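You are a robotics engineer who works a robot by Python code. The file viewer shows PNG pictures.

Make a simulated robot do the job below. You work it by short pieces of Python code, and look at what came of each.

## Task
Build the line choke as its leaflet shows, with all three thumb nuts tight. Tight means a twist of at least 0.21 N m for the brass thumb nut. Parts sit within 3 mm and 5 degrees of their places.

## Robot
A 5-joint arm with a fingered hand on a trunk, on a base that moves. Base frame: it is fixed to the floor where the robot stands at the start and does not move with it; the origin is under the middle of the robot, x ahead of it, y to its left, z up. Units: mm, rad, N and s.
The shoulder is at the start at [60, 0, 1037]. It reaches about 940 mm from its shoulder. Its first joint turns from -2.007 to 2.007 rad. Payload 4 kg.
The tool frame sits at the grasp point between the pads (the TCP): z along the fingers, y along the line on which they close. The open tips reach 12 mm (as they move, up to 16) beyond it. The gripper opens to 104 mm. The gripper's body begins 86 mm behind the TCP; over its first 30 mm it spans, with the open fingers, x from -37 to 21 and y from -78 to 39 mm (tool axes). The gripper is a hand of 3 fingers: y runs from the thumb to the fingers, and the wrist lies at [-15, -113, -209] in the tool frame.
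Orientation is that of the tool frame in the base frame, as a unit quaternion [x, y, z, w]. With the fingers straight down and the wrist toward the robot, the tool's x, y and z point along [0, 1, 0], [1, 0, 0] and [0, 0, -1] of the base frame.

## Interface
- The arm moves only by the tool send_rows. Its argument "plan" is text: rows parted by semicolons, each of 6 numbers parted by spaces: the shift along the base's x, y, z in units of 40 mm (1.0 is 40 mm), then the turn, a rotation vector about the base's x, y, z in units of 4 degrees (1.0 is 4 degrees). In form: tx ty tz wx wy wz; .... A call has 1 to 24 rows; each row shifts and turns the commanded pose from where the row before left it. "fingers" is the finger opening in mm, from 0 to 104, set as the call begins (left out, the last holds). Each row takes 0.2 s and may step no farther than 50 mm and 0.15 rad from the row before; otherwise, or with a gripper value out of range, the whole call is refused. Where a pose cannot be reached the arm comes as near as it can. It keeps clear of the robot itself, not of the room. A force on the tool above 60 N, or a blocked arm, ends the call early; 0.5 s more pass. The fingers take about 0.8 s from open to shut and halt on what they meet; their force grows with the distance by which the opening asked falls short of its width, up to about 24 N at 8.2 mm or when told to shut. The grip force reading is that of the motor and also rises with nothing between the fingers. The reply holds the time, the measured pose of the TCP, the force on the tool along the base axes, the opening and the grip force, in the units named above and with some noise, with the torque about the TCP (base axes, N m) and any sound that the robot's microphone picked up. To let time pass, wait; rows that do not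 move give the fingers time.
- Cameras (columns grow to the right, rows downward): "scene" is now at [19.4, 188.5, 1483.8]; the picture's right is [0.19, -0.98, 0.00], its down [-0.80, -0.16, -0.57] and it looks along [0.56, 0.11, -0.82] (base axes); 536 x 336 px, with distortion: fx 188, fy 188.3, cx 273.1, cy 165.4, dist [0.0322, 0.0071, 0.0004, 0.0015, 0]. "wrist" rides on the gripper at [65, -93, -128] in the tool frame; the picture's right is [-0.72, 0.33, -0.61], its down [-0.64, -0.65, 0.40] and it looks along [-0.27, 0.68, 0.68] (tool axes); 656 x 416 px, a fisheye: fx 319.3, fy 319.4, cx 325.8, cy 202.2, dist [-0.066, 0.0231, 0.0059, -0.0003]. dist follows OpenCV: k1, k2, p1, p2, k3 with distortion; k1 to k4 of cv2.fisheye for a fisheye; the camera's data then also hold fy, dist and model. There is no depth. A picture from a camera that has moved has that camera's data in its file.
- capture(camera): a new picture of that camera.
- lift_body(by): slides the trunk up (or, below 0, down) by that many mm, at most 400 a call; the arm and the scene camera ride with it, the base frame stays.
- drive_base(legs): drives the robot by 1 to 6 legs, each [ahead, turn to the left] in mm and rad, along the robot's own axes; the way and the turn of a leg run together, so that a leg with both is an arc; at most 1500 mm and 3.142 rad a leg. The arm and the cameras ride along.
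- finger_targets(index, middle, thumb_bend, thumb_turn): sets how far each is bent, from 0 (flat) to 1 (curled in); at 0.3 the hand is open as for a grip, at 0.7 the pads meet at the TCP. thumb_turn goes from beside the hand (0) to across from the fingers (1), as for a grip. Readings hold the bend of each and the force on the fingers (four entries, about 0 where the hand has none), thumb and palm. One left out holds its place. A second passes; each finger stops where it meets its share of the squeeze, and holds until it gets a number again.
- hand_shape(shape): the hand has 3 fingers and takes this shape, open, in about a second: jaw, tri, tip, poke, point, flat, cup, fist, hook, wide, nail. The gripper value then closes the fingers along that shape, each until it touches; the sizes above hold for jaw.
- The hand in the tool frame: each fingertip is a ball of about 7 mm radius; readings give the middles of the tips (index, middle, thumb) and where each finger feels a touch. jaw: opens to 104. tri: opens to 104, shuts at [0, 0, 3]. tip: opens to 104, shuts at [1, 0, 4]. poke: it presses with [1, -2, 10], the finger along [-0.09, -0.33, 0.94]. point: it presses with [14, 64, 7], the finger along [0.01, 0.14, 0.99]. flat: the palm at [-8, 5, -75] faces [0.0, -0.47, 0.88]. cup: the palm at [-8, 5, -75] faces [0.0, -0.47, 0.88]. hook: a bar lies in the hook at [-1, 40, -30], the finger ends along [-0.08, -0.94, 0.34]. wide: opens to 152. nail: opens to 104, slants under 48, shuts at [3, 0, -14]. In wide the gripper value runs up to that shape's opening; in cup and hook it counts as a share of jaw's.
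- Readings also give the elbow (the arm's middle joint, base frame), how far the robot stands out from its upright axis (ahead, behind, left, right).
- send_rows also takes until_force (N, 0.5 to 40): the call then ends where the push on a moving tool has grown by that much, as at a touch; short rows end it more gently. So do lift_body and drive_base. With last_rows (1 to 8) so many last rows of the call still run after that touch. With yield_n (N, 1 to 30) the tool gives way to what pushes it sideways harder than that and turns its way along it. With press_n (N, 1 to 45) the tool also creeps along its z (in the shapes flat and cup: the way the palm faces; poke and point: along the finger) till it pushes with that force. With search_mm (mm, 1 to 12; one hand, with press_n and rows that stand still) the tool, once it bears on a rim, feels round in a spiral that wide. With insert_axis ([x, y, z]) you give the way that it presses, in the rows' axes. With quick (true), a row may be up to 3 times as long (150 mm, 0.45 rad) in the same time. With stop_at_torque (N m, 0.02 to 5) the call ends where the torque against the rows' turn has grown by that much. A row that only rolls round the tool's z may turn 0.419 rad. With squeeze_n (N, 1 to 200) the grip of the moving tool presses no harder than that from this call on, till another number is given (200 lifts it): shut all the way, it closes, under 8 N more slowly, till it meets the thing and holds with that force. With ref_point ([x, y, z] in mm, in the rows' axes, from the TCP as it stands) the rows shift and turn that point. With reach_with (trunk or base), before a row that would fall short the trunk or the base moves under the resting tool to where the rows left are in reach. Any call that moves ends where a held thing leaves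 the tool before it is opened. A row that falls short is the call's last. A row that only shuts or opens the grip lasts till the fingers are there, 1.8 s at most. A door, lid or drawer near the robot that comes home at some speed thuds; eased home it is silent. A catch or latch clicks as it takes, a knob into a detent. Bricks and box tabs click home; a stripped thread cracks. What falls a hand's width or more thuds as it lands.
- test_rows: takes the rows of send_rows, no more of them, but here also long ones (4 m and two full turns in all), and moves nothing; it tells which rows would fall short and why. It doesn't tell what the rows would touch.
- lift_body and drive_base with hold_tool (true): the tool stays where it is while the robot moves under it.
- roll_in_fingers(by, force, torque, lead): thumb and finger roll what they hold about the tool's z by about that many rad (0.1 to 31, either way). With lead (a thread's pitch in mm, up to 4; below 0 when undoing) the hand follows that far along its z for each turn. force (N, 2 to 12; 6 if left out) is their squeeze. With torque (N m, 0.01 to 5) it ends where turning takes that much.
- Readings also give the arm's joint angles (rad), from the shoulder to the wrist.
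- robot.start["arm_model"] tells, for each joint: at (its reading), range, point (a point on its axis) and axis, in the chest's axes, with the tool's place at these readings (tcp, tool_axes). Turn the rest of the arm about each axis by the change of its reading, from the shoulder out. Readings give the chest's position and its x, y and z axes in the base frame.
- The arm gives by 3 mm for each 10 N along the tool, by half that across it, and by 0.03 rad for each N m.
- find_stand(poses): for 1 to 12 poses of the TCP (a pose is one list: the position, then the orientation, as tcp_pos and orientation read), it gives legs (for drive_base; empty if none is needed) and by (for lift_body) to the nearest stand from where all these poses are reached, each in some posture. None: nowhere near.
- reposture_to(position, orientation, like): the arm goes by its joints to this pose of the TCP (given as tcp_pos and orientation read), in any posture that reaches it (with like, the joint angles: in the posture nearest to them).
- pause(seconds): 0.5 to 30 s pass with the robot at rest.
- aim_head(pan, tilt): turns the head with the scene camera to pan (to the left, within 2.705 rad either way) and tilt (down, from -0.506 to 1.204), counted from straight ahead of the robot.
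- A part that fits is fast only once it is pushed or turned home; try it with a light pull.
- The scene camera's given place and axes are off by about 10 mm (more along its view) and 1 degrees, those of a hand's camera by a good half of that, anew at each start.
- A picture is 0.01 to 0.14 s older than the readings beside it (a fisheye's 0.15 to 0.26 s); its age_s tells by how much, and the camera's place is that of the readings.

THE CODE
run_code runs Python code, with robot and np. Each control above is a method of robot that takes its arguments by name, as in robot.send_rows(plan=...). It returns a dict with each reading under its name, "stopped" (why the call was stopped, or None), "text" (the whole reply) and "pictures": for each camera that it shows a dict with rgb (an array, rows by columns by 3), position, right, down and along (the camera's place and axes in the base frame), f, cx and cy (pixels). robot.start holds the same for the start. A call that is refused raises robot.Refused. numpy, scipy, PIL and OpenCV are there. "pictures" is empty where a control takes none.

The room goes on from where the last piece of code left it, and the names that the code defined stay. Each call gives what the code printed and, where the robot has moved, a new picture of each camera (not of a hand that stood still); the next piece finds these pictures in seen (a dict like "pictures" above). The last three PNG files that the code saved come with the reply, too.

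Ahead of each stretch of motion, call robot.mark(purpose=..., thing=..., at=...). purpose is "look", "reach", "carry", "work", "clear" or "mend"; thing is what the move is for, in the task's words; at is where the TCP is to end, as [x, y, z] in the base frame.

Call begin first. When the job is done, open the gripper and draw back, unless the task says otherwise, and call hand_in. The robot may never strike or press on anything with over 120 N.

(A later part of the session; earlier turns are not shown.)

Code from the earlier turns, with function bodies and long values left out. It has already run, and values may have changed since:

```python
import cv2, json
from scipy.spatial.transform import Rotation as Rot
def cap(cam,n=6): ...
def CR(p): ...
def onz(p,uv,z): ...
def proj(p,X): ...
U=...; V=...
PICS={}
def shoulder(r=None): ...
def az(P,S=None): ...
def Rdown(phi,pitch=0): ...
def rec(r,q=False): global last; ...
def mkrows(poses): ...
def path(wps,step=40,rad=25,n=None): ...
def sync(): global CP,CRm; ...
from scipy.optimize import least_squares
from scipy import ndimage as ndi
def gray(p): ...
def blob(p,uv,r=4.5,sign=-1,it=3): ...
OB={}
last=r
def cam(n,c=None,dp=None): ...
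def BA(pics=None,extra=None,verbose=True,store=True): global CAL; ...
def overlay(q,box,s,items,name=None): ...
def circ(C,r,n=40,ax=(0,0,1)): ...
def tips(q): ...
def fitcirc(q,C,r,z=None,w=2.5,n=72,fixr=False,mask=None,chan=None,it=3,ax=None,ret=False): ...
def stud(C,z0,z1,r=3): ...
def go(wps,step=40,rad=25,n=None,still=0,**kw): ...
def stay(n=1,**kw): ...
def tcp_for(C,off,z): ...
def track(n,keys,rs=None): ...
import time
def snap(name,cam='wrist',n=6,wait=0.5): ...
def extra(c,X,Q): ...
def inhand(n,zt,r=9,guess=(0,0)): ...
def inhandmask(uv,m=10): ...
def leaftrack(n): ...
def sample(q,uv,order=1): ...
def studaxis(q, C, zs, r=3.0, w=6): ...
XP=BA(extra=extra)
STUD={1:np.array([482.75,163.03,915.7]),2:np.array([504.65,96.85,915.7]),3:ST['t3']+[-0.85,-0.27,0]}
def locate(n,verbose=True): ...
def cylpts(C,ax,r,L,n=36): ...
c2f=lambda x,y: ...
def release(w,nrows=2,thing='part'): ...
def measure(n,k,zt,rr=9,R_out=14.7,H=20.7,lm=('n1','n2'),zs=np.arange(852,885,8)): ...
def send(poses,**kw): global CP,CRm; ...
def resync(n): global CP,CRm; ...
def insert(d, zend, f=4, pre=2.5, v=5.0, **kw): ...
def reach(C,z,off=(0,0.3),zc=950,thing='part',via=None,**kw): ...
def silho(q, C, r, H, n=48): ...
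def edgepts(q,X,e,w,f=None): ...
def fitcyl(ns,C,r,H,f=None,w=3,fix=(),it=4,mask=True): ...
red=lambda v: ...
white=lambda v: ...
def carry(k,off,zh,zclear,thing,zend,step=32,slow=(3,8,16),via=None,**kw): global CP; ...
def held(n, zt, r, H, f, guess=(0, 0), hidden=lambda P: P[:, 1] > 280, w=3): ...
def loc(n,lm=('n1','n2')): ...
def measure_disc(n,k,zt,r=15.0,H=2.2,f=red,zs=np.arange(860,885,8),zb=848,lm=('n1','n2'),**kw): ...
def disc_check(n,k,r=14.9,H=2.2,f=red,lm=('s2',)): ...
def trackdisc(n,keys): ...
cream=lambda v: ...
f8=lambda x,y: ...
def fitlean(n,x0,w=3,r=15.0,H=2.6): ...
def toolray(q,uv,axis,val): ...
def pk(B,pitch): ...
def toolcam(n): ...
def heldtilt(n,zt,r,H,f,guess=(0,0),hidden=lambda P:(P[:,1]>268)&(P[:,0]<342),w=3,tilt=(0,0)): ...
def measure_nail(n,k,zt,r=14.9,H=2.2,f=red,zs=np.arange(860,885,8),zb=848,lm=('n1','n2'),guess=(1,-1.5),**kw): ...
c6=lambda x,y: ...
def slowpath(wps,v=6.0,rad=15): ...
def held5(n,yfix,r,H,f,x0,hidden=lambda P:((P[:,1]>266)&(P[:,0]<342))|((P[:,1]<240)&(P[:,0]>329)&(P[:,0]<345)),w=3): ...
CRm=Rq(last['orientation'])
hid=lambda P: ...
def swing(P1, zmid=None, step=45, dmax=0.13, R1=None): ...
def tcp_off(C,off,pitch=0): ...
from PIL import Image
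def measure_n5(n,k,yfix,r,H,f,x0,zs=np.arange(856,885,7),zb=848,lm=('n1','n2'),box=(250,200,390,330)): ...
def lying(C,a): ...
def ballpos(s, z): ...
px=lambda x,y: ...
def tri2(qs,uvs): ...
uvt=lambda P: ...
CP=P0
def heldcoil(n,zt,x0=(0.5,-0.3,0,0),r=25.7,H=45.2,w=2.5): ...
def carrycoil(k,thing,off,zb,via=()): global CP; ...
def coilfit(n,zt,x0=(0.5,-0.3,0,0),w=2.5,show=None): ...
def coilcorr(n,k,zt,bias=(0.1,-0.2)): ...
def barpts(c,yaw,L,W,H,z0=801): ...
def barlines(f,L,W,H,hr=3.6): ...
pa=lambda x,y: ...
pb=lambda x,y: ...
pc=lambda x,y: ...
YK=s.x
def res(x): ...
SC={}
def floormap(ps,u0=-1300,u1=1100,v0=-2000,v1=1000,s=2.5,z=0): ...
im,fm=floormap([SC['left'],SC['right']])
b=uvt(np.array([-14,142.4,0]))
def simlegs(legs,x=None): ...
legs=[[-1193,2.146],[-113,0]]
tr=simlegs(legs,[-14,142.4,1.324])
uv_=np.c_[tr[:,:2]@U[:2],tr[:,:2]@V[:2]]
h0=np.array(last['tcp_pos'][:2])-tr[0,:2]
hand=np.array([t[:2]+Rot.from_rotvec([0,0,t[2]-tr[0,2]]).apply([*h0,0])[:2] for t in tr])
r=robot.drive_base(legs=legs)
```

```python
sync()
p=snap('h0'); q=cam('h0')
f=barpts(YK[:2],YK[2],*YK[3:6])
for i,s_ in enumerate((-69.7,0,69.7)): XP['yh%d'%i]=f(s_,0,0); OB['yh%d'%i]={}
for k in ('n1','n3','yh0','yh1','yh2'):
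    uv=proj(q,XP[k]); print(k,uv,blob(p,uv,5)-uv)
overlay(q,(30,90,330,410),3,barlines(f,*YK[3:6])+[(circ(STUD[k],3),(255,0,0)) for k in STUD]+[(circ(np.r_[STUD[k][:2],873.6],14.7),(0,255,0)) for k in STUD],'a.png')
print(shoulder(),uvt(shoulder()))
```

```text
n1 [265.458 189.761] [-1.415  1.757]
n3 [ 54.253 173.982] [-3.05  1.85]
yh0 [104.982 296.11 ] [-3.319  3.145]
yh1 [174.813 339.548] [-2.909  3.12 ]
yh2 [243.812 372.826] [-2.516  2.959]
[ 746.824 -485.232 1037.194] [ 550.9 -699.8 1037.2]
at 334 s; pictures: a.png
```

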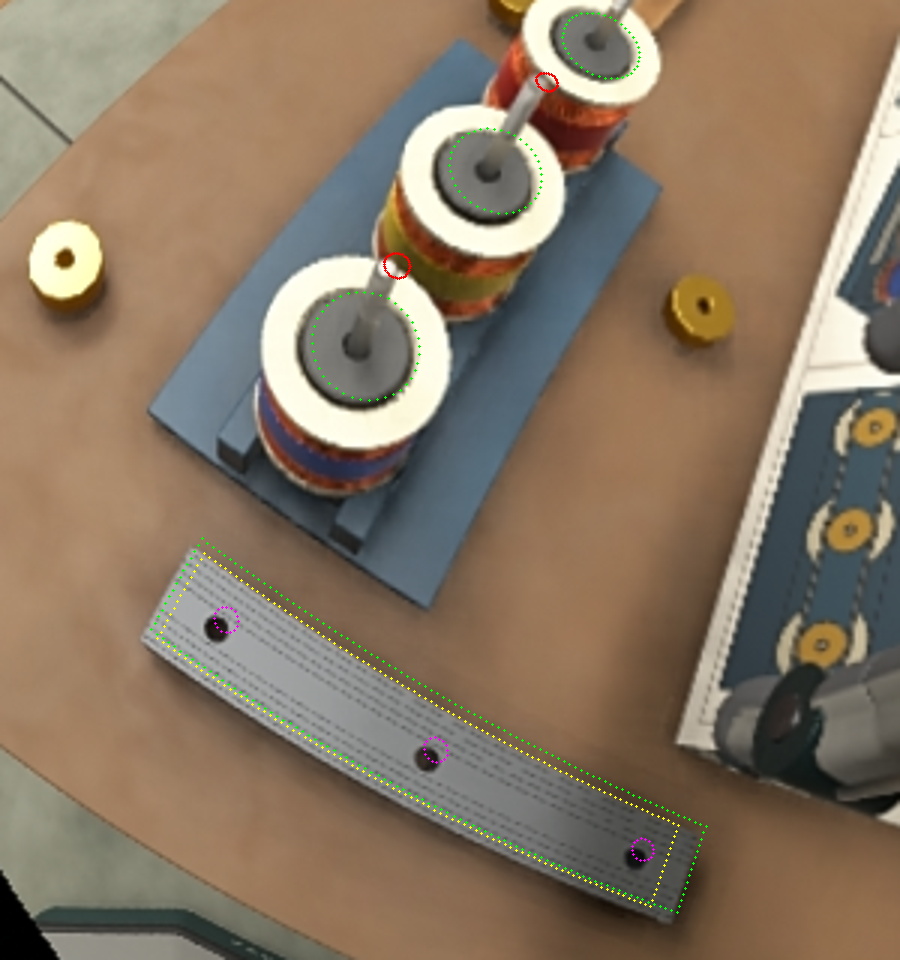

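```python
from scipy.optimize import brentq
AT=np.array([0,0.6017,0.7987]); WT=np.array([-15,-71.3,-153.4])
def planeerr(P,R,S=None):
    S=shoulder() if S is None else S
    W=np.array(P)+R@WT-S; a=R@AT
    return (W[0]*a[1]-W[1]*a[0])/np.hypot(W[0],W[1])
def Rt(yaw,t,pitch=0): return Rdown(yaw,pitch)@Rot.from_rotvec([0,t,0]).as_matrix()
def tilt_for(P,yaw,pitch=0,S=None): return brentq(lambda t:planeerr(P,Rt(yaw,t,pitch),S),-0.9,0.9)
def yaw_for(P,t,pitch=0,S=None):
    a=az(P,S); return brentq(lambda y:planeerr(P,Rt(y,t,pitch),S),a-1.0,a+1.0)
def Ryaw(P,yaw,pitch=0,S=None): return Rt(yaw,tilt_for(P,yaw,pitch,S),pitch)
def Rtilt(P,t,pitch=0,S=None): return Rt(yaw_for(P,t,pitch,S),t,pitch)
print('check',planeerr(CP,CRm),planeerr(CP,Rdown(az(CP))))
q=cam('h0'); Hs=[onz(q,blob(PICS['h0'],proj(q,XP['yh%d'%i])+[-3,3],5),820.8) for i in range(3)]
print(Hs,np.linalg.norm(Hs[2]-Hs[0])); Cy=np.mean(Hs,0); ay=np.arctan2(*(Hs[2]-Hs[0])[1::-1]); print(Cy,np.degrees(ay))
G=np.array([Cy[0],Cy[1],815.5]); t=tilt_for(G,ay+np.pi/2); print('tilt',np.degrees(t),'az',np.degrees(az(G)),np.hypot(*(G-shoulder())[:2]))
Rg=Ryaw(G,ay+np.pi/2)
print(robot.test_rows(plan=mkrows([(G,Rg)]))['text'])
```

```text
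check -0.0017453156965922833 1.5225831236193447e-17
[array([550.08 , -42.183, 820.8  ]), array([616.259, -20.249, 820.8  ]), array([682.336,   1.6  , 820.8  ])] 139.31464187242796
[616.225 -20.277 820.8  ] 18.316851589587472
tilt -3.043343127984809 az 103.90944608695821 482.9482077695534
every row is in reach
fingertips at the last pose, as now bent (base frame): [[595.0, 16.0, 811.0], [611.0, 21.0, 812.0], [629.0, -58.0, 813.0]]
at 334 s; pictures: scene, wrist
```

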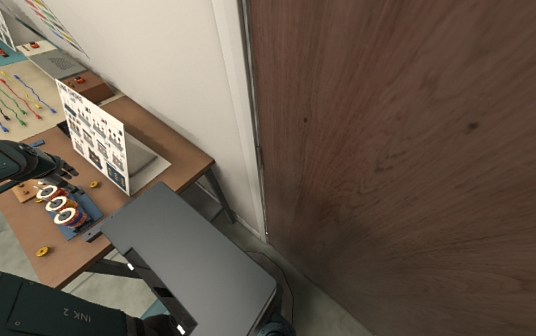

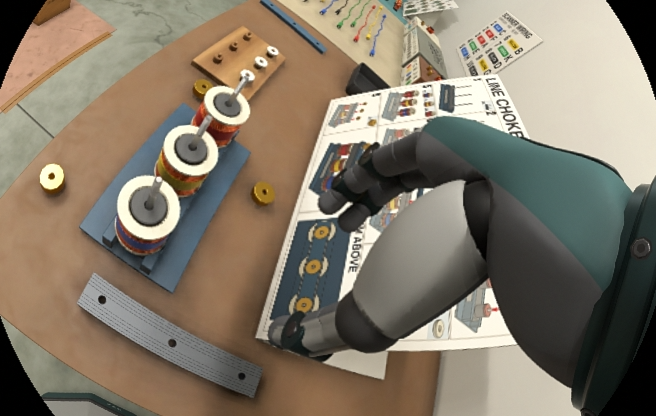

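```python
def blend(pp,t0,t1,p0=0,p1=0,frac=1.0):
    n=len(pp); s=np.minimum(1,(np.arange(n)+1)/(n*frac)); return [(p,Rtilt(p,t0+(t1-t0)*a,p0+(p1-p0)*a)) for p,a in zip(pp,s)]
robot.mark(purpose='reach',thing='yoke bar',at=list(G))
pp=path([G+[0,0,85],G+[0,0,32]],step=34,rad=30)
r=send(blend(pp,0,t,frac=0.8)+[(pp[-1],Rtilt(pp[-1],t))],fingers=47)
p=snap('h1'); q=cam('h1')
Hs1=[onz(q,blob(p,proj(q,Hs[i]),7),820.8) for i in range(2)]; print(Hs1,np.degrees(np.arctan2(*(Hs1[1]-Hs1[0])[1::-1])),q['P']-CP)
print([(h-q['P'])@q['R'] for h in Hs1])
overlay(q,(130,140,400,380),4,barlines(barpts(Cy,ay,*YK[3:6]),*YK[3:6]),'a.png')
```

```text
t 335.5 stop None tcp [615.0, -20.0, 847.8] z [ 0.052  0.019 -0.998] F [-0.1, 0.0, 0.5] T [0.01, 0.01, 0.02] w 47.4 gf 0.1 [0.1, 0.0, 0.0, 0.0, 0.0, 0.0]
    ["joints allow a turn about the tool's z of: [0.0, 0.0]"]
[array([551.499, -42.068, 820.8  ]), array([616.581, -20.703, 820.8  ])] 18.173786354849746 [-1.006  0.943  0.232]
[array([69.028, -1.414, 23.14 ]), array([ 0.635, -1.777, 26.935])]
at 336 s; pictures: scene, wrist, a.png
```

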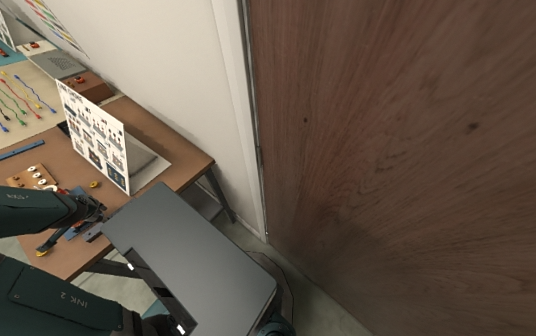

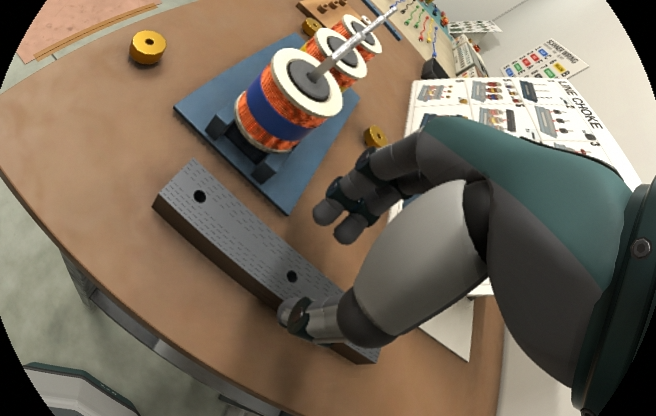

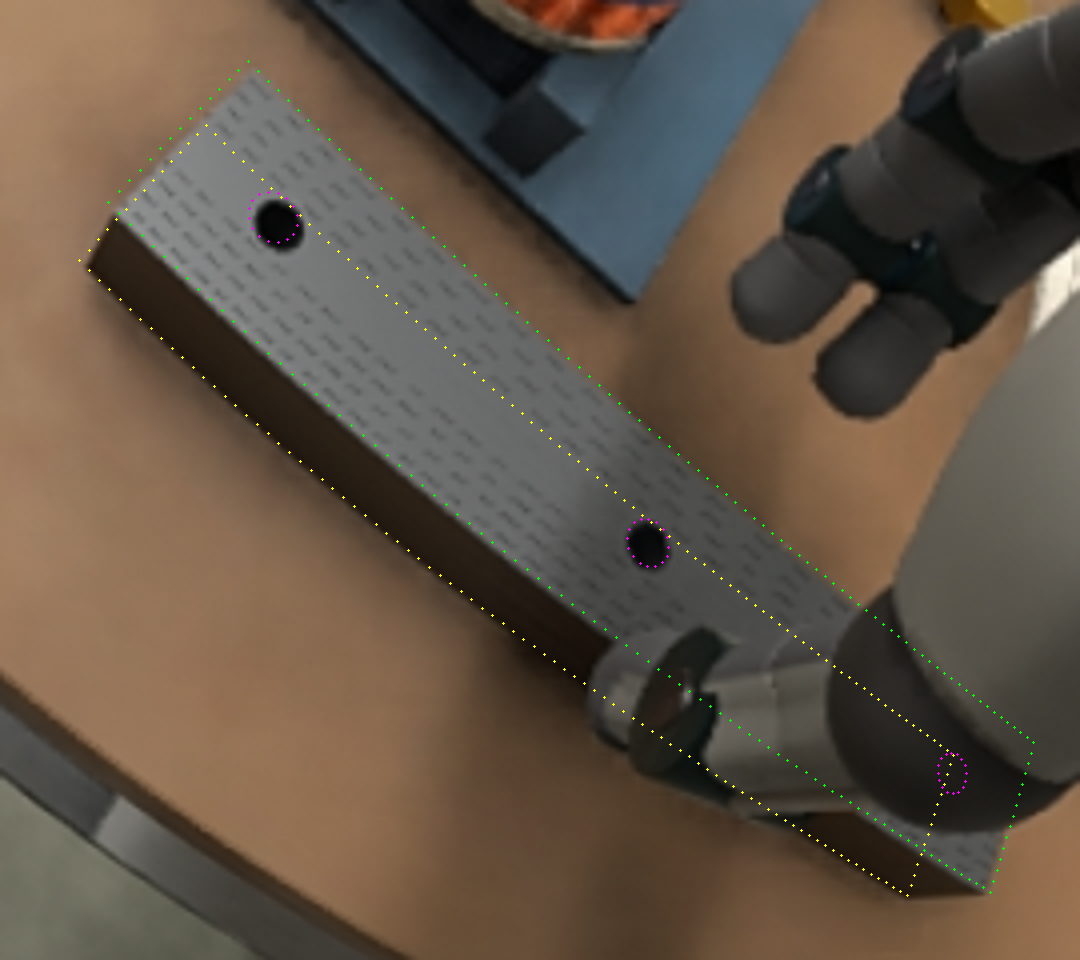

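```python
def tcam(n):
    q=cam(n); qt=dict(q); M=q['R'].T
    qt['position']=M@(q['position']-q['P']); qt['right'],qt['down'],qt['along']=(M@CR(q)).T
    return qt
HANDP=np.array([[274,296],[300,288],[335,285],[352,270],[345,250],[305,232],[305,195],[350,140],[420,110],[656,110],[656,416],[420,416],[400,350],[330,352],[274,335]],np.float32)
def barpose(x):
    R=Rot.from_rotvec(x[3:6]).as_matrix(); return lambda s,t,h=0:x[:3]+np.stack(np.broadcast_arrays(s,t,h),-1)@R.T
def barfit(n,dims,x0,w=5,mask=HANDP,holes=(69.7,0),prior=(5,5,5,.05,.1,.1),show='a.png',hr=7,edges=None,box=(110,110,410,390)):
    qt=tcam(n); L,W,H=dims; x=np.array(x0,float); img=qt['rgb'].astype(float)
    free=lambda P,m=2:np.array([cv2.pointPolygonTest(mask,(float(a),float(b)),True)<-m for a,b in np.atleast_2d(P)])
    E=edges or [((-L/2,W/2,0),(L/2,W/2,0)),((-L/2,-W/2,0),(L/2,-W/2,0)),((-L/2,-W/2,H),(L/2,-W/2,H)),((L/2,-W/2,0),(L/2,W/2,0))]
    for it in range(5):
        f=barpose(x); obs=[]
        for a,b in E:
            m=max(int(np.linalg.norm(np.subtract(a,b))/2),6); S=np.linspace(a,b,m+4)[2:-2]; X=f(*S.T); e=np.subtract(b,a)/np.linalg.norm(np.subtract(b,a))
            uv=proj(qt,X); tg=proj(qt,f(*(S+e*.5).T))-uv; tg/=np.linalg.norm(tg,axis=1)[:,None]; nm=tg[:,::-1]*[1,-1]
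            tt=np.linspace(-w,w,41); v=sample(qt,uv[:,None]+tt[None,:,None]*nm[:,None],3)
            g=np.linalg.norm(ndi.gaussian_filter1d(v,1.5,axis=1,order=1,mode='nearest'),axis=2); j=g.argmax(1); jj=np.clip(j,1,39); i=np.arange(len(S))
            a_,b_,c_=g[i,jj-1],g[i,jj],g[i,jj+1]; off=(jj+(a_-c_)/2/(a_-2*b_+c_-1e-9)-20)*(tt[1]-tt[0])
            ok=(j>1)&(j<39)&free(uv)&(b_>4*(tt[1]-tt[0]))
            obs.append((S[ok],(uv+off[:,None]*nm)[ok],nm[ok]))
        hs=[(s,blob(PICS[n],proj(qt,f(s,0,0)),hr*(1.25 if s>30 else 1))) for s in holes]
        def res(x):
            f=barpose(x); r_=[((proj(qt,f(*S.T))-P)*nm).sum(1) for S,P,nm in obs if len(S)]
            r_+=[(proj(qt,f(s,0,0))-uv)*3 for s,uv in hs]
            return np.concatenate(r_+[(x-x0)/np.array(prior)*.4])
        s=least_squares(res,x,loss='soft_l1',f_scale=.4); x=s.x; w=max(w*.7,1.5)
    f=barpose(x)
    if show:
        items=[(f(*np.linspace(a,b,60).T),(0,255,0)) for a,b in E]+[(circ(f(s_,0,0),3.6,16,f(0,0,1)-f(0,0,0)),(255,0,255)) for s_ in (69.7,0,-69.7)]
        overlay(qt,box,4,items,show)
    print('bar',np.round(x[:3],2),'rot deg',np.round(np.degrees(x[3:]),2),'res',round(np.median(np.abs(s.fun)),2),[len(o[0]) for o in obs],[np.round(proj(qt,f(s_,0,0))-uv,1) for s_,uv in hs])
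    return x
YD=(174.5,31,19.9)
x1=barfit('h1',YD,np.array([0.6,-1.5,27,0,0.055,0]),mask=np.array([[274,296],[300,288],[335,285],[352,270],[420,110],[656,110],[656,416],[420,416],[400,350],[330,352],[274,335]],np.float32))
q=cam('h1'); f=barpose(x1); print([q['P']+q['R']@f(s,0,0) for s in (69.7,0,-69.7)])
```

```text
bar [-0.57 -1.57 27.64] rot deg [-0.64  4.   -0.06] res 0.11 [58, 49, 55, 15] [array([0. , 0.1]), array([1.1, 1.2])]
[array([551.621, -42.293, 821.159]), array([617.69 , -20.114, 820.158]), array([683.76 ,   2.065, 819.157])]
at 336 s; pictures: a.png
```

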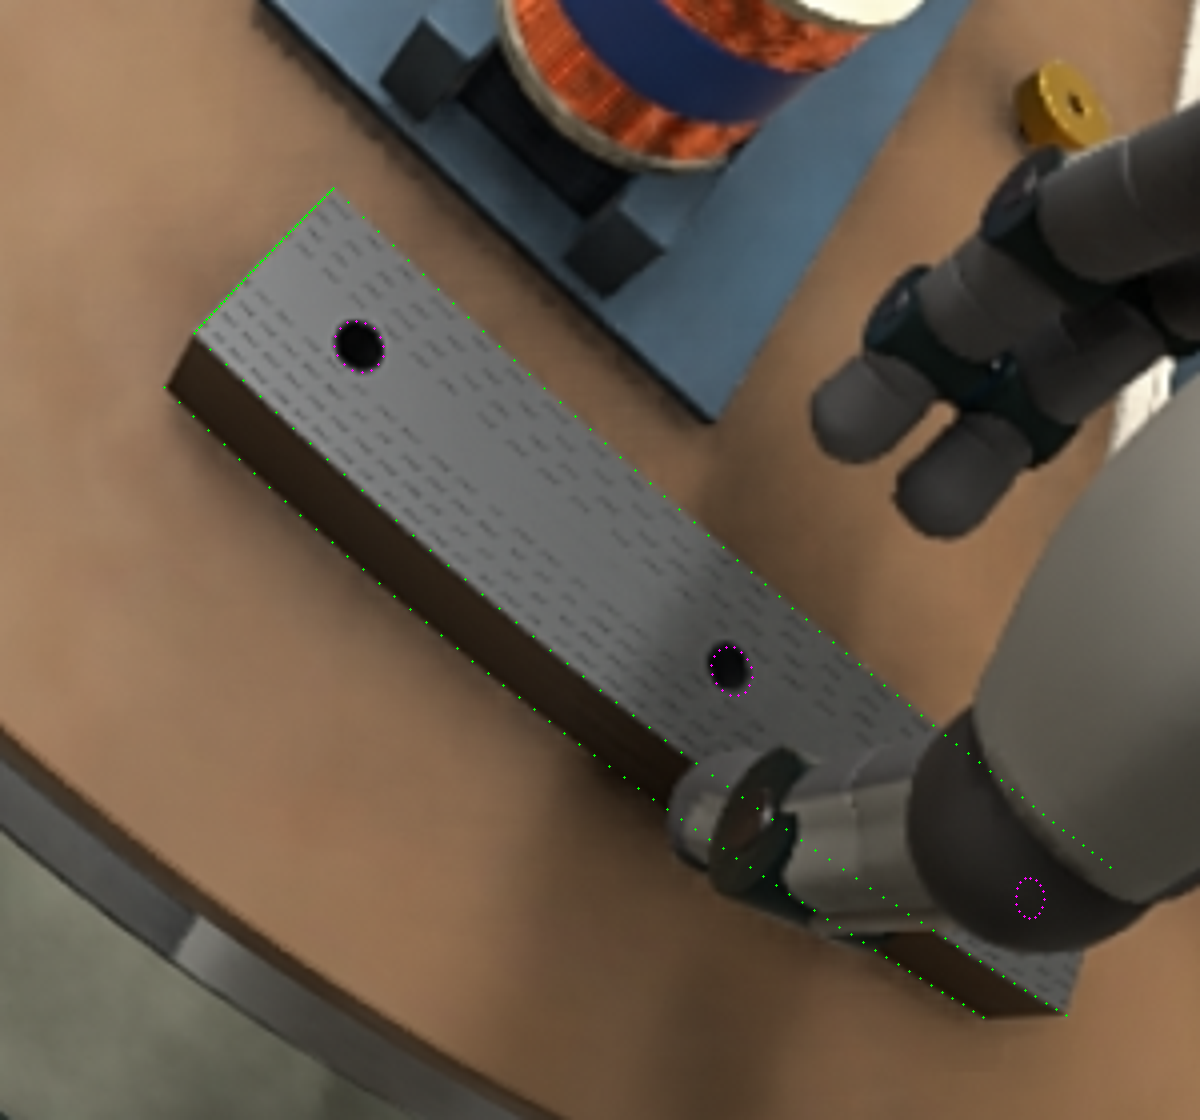

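```python
M1=np.array([[274,296],[300,288],[335,285],[352,270],[420,110],[656,110],[656,416],[420,416],[400,350],[330,352],[274,335]],np.float32)
for dims in ((174.5,31,19.9),(175,31.5,20.2),(175.5,32,20.5),(176,32.3,21)):
    print(dims); x1=barfit('h1',dims,np.array([0.6,-1.5,28,0,0.055,0]),mask=M1,show=None,prior=(9,9,9,.1,.1,.1))
    q=cam('h1'); f=barpose(x1); print('   ',np.round([q['P']+q['R']@f(s,0,0) for s in (69.7,0,-69.7)],1).tolist())
print(blob(PICS['h1'],proj(tcam('h1'),f(0,0,0)),7),blob(PICS['h1'],proj(tcam('h1'),f(0,0,0)),9),blob(PICS['h1'],proj(tcam('h1'),f(69.7,0,0)),9),blob(PICS['h1'],proj(tcam('h1'),f(69.7,0,0)),11))
```

```text
(174.5, 31, 19.9)
bar [-0.57 -1.56 27.64] rot deg [-0.66  4.   -0.06] res 0.11 [58, 49, 55, 15] [array([0. , 0.1]), array([1.1, 1.2])]
    [[551.6, -42.3, 821.2], [617.7, -20.1, 820.2], [683.8, 2.1, 819.2]]
(175, 31.5, 20.2)
bar [-0.47 -0.52 29.26] rot deg [-0.6   3.44  0.21] res 0.1 [58, 49, 55, 15] [array([-0. ,  0.1]), array([0.2, 0.3])]
    [[551.2, -41.0, 818.9], [617.3, -19.1, 818.5], [683.5, 2.8, 818.2]]
(175.5, 32, 20.5)
bar [-0.45  0.25 30.39] rot deg [-0.56  2.75  0.54] res 0.12 [59, 49, 56, 16] [array([0.1, 0.1]), array([-0.4, -0.3])]
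    [[550.8, -39.8, 816.9], [617.1, -18.4, 817.4], [683.5, 3.1, 817.9]]
(176, 32.3, 21)
bar [-0.37  1.38 32.31] rot deg [-0.87  2.77  0.54] res 0.11 [60, 49, 56, 16] [array([0.1, 0.2]), array([-1.5, -1.2])]
    [[550.5, -38.8, 815.0], [616.8, -17.3, 815.5], [683.1, 4.2, 816.0]]
[291.483 276.159] [291.5   276.171] [199.342 196.024] [199.342 196.023]
at 336 s; pictures: none, as the robot has not moved
```

```python
YD=(175,31.6,20.3)
G=np.array([617.5,-20.1,814.3]); t=tilt_for(G,np.radians(18.3+90)); print(np.degrees(t))
pp=[G+[0,0,z] for z in (24,13,5,1,0)]
r=send([(p,Rtilt(p,t)) for p in pp])
snap('h2'); x2=barfit('h2',YD,np.array([0,0,-5,0,0.055,0]),show=None)
assert abs(x2[0])<3 and abs(x2[1])<4
r=stay(2,fingers=0,squeeze_n=200)
print(last['fingertips'],last['touch'])
snap('h3'); x3=barfit('h3',YD,x2)
```

```text
-3.1288883255367264
t 337.0 stop None tcp [616.4, -19.6, 814.0] z [ 0.052  0.019 -0.998] F [1.2, 0.2, 0.1] T [-0.01, 0.03, -0.03] w 47.7 gf 0.0 [0.0, 0.0, 0.0, 0.1, 0.0, 0.1]
    ["joints allow a turn about the tool's z of: [0.0, 0.0]"]
bar [-1.39 -0.09 -4.65] rot deg [-0.81  3.22  0.25] res 0.1 [30, 43, 48, 15] [array([-0.1, -0.1]), array([-0. , -0.1])]
t 338.7 stop None tcp [616.2, -19.3, 814.3] z [ 0.052  0.019 -0.998] F [-0.4, 0.6, 0.1] T [0.04, 0.01, 0.07] w 27.2 gf 24.6 [10.3, 10.7, 0.0, 0.0, 20.5, 0.0]
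    ['mean force: [0.11, 0.2, 0.05]', 'touch: [[8.0, 16.8, 4.3], [-8.1, 16.1, 2.9], [0.0, -16.4, 2.4]]', "joints allow a turn about the tool's z of: [0.0, 0.0]"]
[[7.7, 21.0, 4.8], [-9.1, 21.5, 2.8], [-0.2, -19.5, 3.2]] [[8.0, 16.8, 4.3], [-8.1, 16.1, 2.9], [0.0, -16.4, 2.4]]
bar [-1.64 -0.01 -5.2 ] rot deg [-0.69  3.23  0.27] res 0.12 [29, 43, 48, 15] [array([-0., -0.]), array([ 0. , -0.1])]
at 339 s; pictures: scene, wrist, a.png
```

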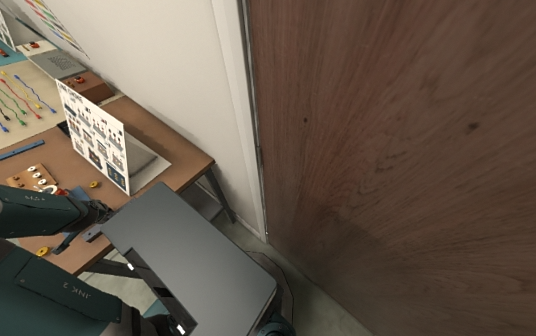

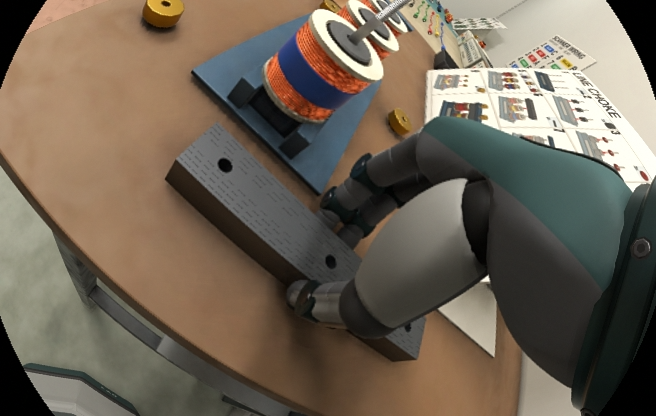

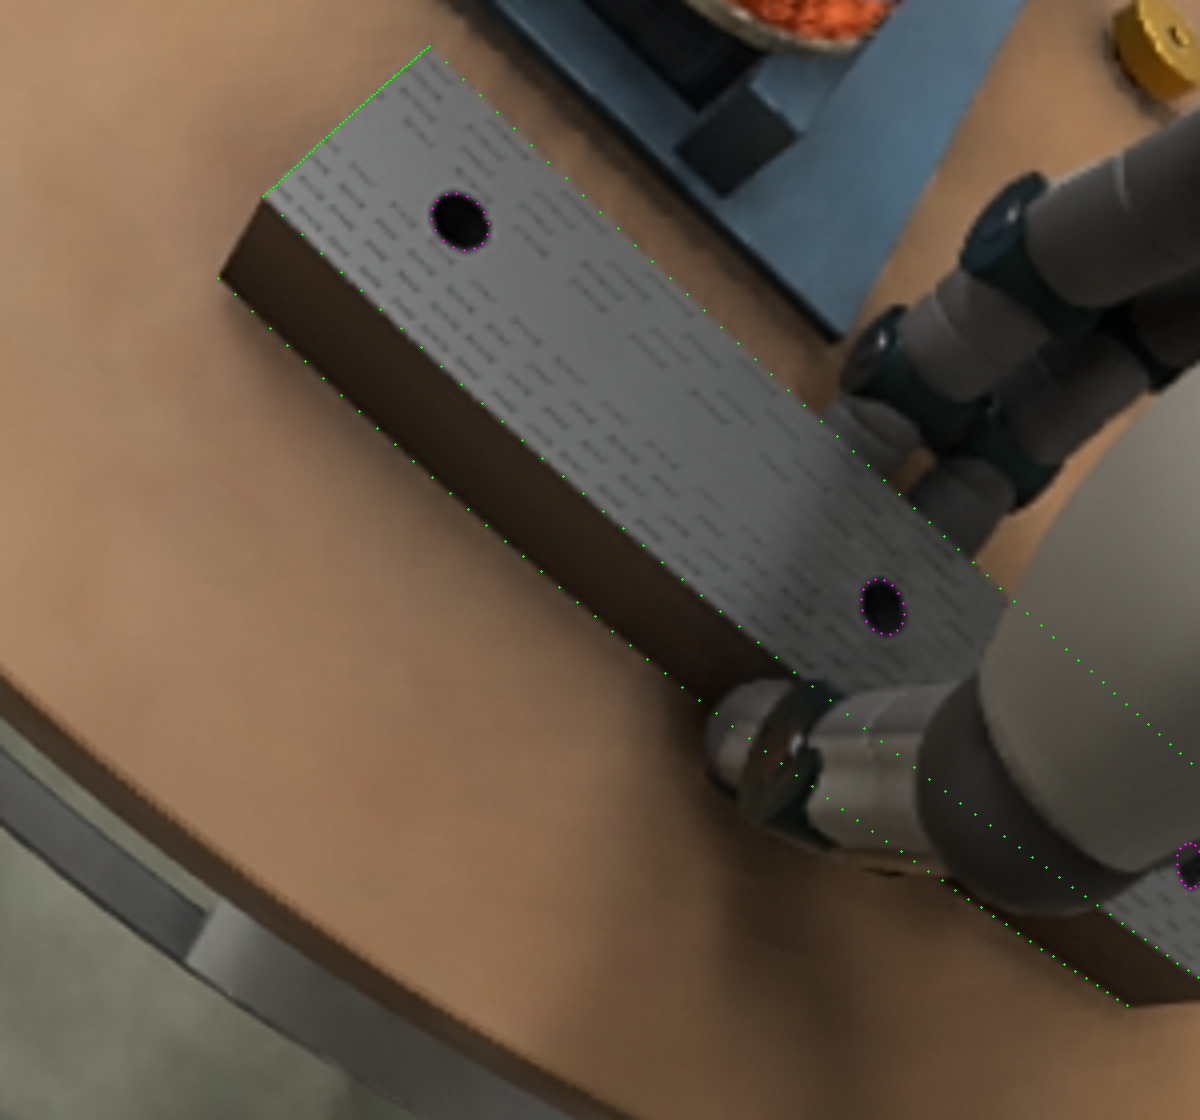

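```python
robot.mark(purpose='carry',thing='yoke bar',at=[504.6,96.9,889])
P0=CP.copy(); pp=[P0+[0,0,z] for z in (2,5,10,17,24,29,31)]
r=send([(p,Rtilt(p,t)) for p in pp])
print(last['fingertips'],last['touch'])
HANDP=np.array([[274,296],[300,284],[335,280],[352,270],[345,250],[315,232],[315,195],[350,140],[420,110],[656,110],[656,416],[440,416],[440,300],[400,318],[378,338],[330,338],[274,325]],np.float32)
snap('h4'); x4=barfit('h4',YD,x3,mask=HANDP,box=(130,110,440,390))
```

```text
t 340.3 stop None tcp [618.0, -18.9, 844.8] z [ 0.052  0.019 -0.998] F [0.6, 0.6, -8.1] T [0.0, 0.01, -0.03] w 25.5 gf 24.0 [9.9, 9.8, 0.0, 0.0, 20.0, 0.0]
    ['touch: [[8.4, 15.6, 4.7], [-9.0, 16.1, 3.9], [0.9, -15.9, 2.4]]', "joints allow a turn about the tool's z of: [0.0, 0.0]"]
[[7.7, 21.0, 4.8], [-8.8, 19.9, 2.8], [0.9, -21.1, 3.2]] [[8.4, 15.6, 4.7], [-9.0, 16.1, 3.9], [0.9, -15.9, 2.4]]
bar [-1.53 -0.33 -4.12] rot deg [-0.68  5.14  1.58] res 0.11 [36, 57, 53, 15] [array([-0.1, -0.2]), array([-0. ,  0.1])]
at 340 s; pictures: scene, wrist, a.png
```

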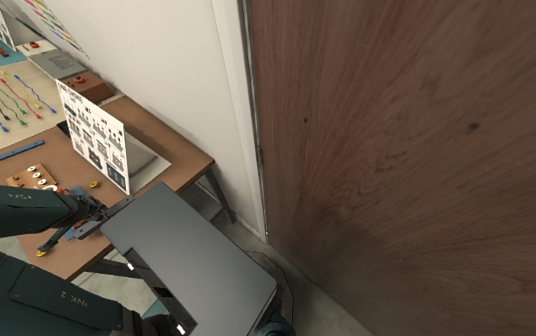

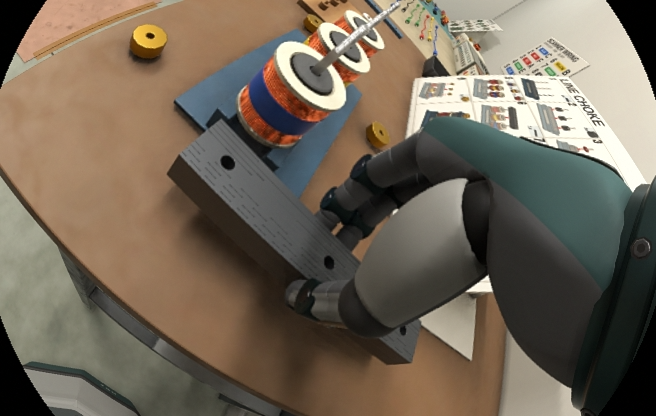

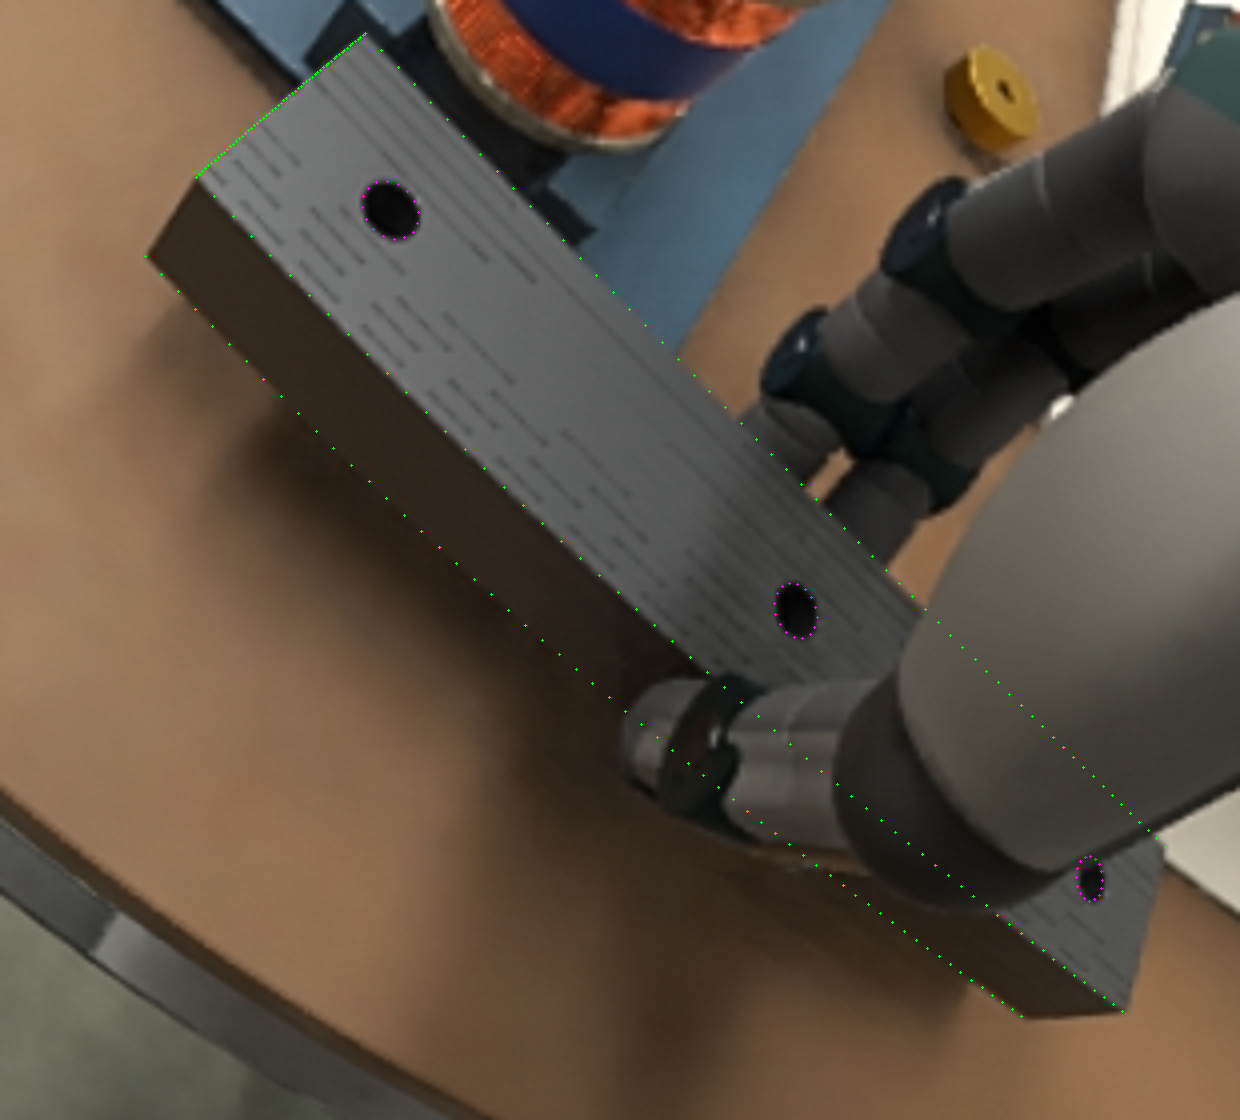

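```python
pp=slowpath([[CP[0],CP[1],955]],v=14)
r=send([(p,Rtilt(p,t+(np.radians(-5)-t)*(i+1)/len(pp))) for i,p in enumerate(pp)])
print(last['fingertips'],last['touch'])
snap('h5'); x5=barfit('h5',YD,x4,mask=HANDP,box=(130,110,440,390),holes=(69.7,0))
```

```text
t 342.7 stop None tcp [616.6, -18.5, 955.3] z [ 0.085  0.026 -0.996] F [0.5, -0.1, -7.5] T [-0.04, 0.03, -0.02] w 24.5 gf 23.9 [9.9, 10.4, 0.0, 0.0, 20.3, 0.0]
    ['touch: [[7.6, 15.7, 3.9], [-8.9, 16.0, 3.5], [-0.2, -16.2, 3.0]]', "joints allow a turn about the tool's z of: [0.0, 0.0]"]
[[7.7, 21.0, 4.8], [-9.6, 20.9, 3.2], [-0.3, -19.4, 3.3]] [[7.6, 15.7, 3.9], [-8.9, 16.0, 3.5], [-0.2, -16.2, 3.0]]
bar [-2.14 -0.08 -3.41] rot deg [-0.98  6.25  0.47] res 0.14 [35, 57, 57, 15] [array([-0.1, -0.1]), array([-0. , -0.1])]
at 343 s; pictures: scene, wrist, a.png
```

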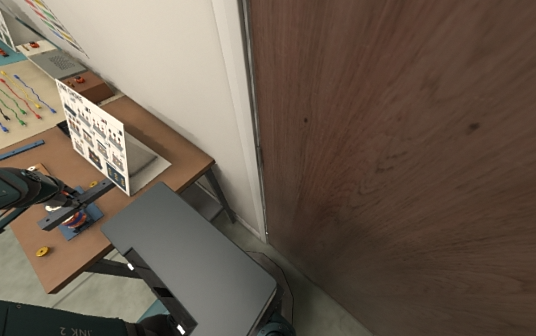

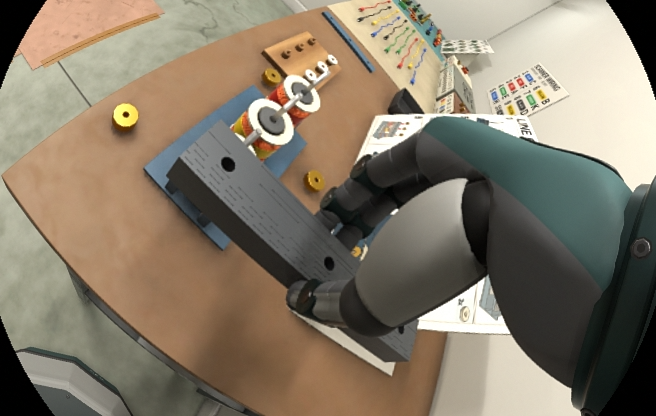

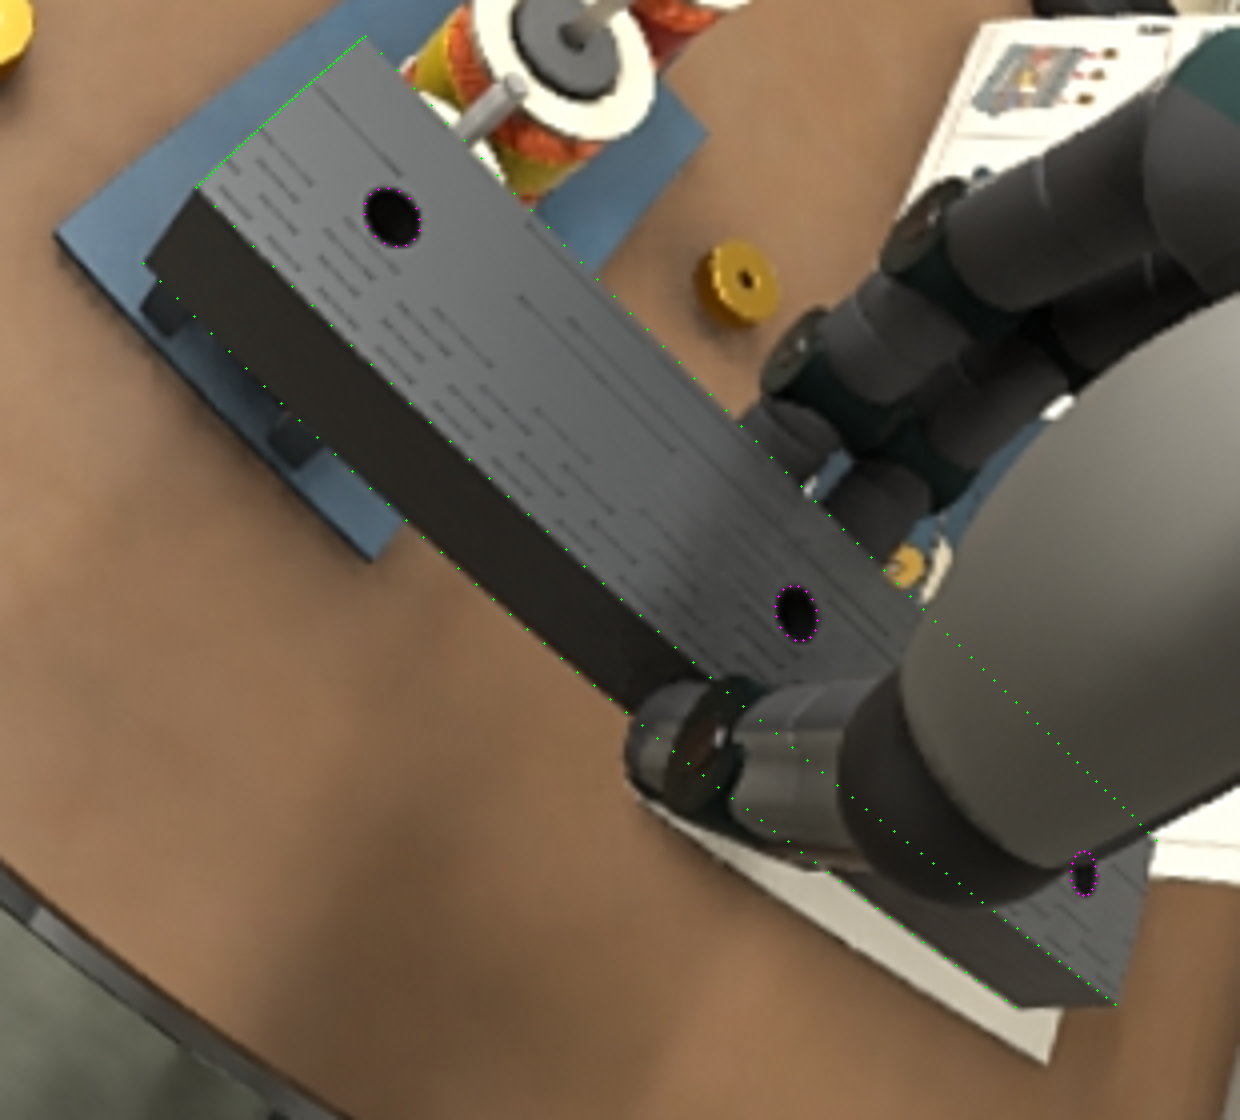

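```python
r=robot.pause(seconds=2.0); rec(r)
print(last['fingertips'],last['touch'])
snap('h6',wait=0); x6=barfit('h6',YD,x5,mask=HANDP,box=(130,110,440,390),holes=(69.7,0),show=None)
```

```text
t 344.7 stop None tcp [616.7, -18.5, 955.4] z [ 0.085  0.026 -0.996] F [0.1, 0.1, -7.1] T [-0.05, 0.03, -0.06] w 25.3 gf 23.9 [9.8, 11.4, 0.0, 0.0, 21.3, 0.1]
    ['mean force: [0.02, -0.14, -8.17]', 'touch: [[7.3, 16.2, 4.4], [-8.2, 16.3, 4.0], [0.7, -16.2, 2.9]]']
[[7.7, 21.0, 4.8], [-8.5, 21.1, 4.1], [-0.3, -19.4, 3.3]] [[7.3, 16.2, 4.4], [-8.2, 16.3, 4.0], [0.7, -16.2, 2.9]]
bar [-1.73 -0.19 -3.58] rot deg [-0.94  6.01  0.24] res 0.11 [35, 57, 54, 15] [array([-0.1, -0.1]), array([-0.1,  0. ])]
at 345 s; pictures: scene, wrist
```

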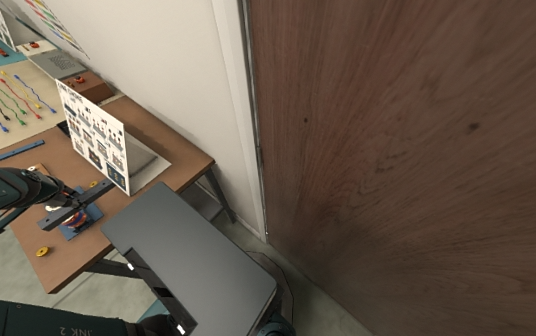

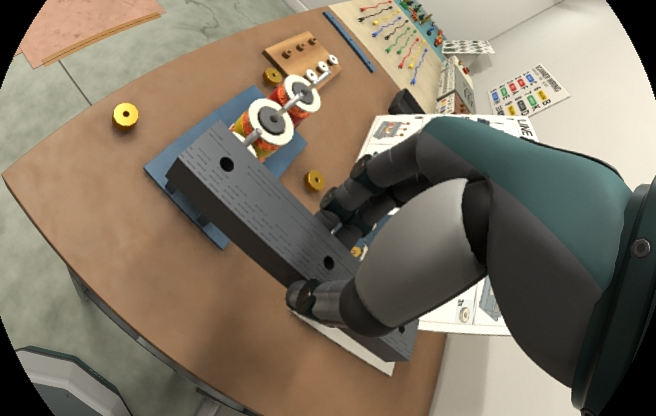

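```python
legs=[[112,0],[763,-1.590],[146,0]]
x0=last['robot x, y, heading']; tr=simlegs(legs,x0); uv_=np.c_[tr[:,:2]@U[:2],tr[:,:2]@V[:2]]
print(uv_[-1],np.degrees(tr[-1,2])-18.78,'corner',np.hypot(*(uv_-[365,-283]).T).min())
h0=np.array(last['tcp_pos'][:2])-tr[0,:2]; hand=np.array([t_[:2]+Rot.from_rotvec([0,0,t_[2]-tr[0,2]]).apply([*h0,0])[:2] for t_ in tr]); print(np.round(np.c_[hand@U[:2],hand@V[:2]][::20]))
r=robot.drive_base(legs=legs); rec(r); sync()
print(last['robot x, y, heading'],uvt(shoulder()),uvt(CP),last['touch'])
snap('h7'); x7=barfit('h7',YD,x6,mask=HANDP,box=(130,110,440,390),holes=(69.7,0))
```

```text
[  9.709 -74.2  ] -269.96469738535234 corner 340.13953350001407
[[ 578. -216.]
 [ 522. -217.]
 [ 466. -218.]
 [ 474. -202.]
 [ 492. -196.]
 [ 492. -123.]
 [ 492.  -50.]]
t 351.3 stop None tcp [492.5, 108.6, 955.0] z [ 0.024 -0.086 -0.996] F [0.2, 0.6, -8.2] T [0.04, 0.01, 0.02] w 25.3 gf 24.8 [9.9, 11.2, 0.0, 0.0, 21.2, 0.1]
    ['touch: [[9.4, 17.2, 4.7], [-10.1, 16.0, 4.1], [0.5, -16.0, 2.7]]', 'cut short: leg 2']
[37.0, -52.6, 1.868] [  19.    -3.2 1037.9] [501.2 -55.7 955. ] [[9.4, 17.2, 4.7], [-10.1, 16.0, 4.1], [0.5, -16.0, 2.7]]
bar [-1.81 -0.17 -3.9 ] rot deg [-1.12  4.63  1.15] res 0.13 [36, 57, 58, 15] [array([-0.2, -0.2]), array([-0. , -0.1])]
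at 351 s; pictures: scene, wrist, a.png
```

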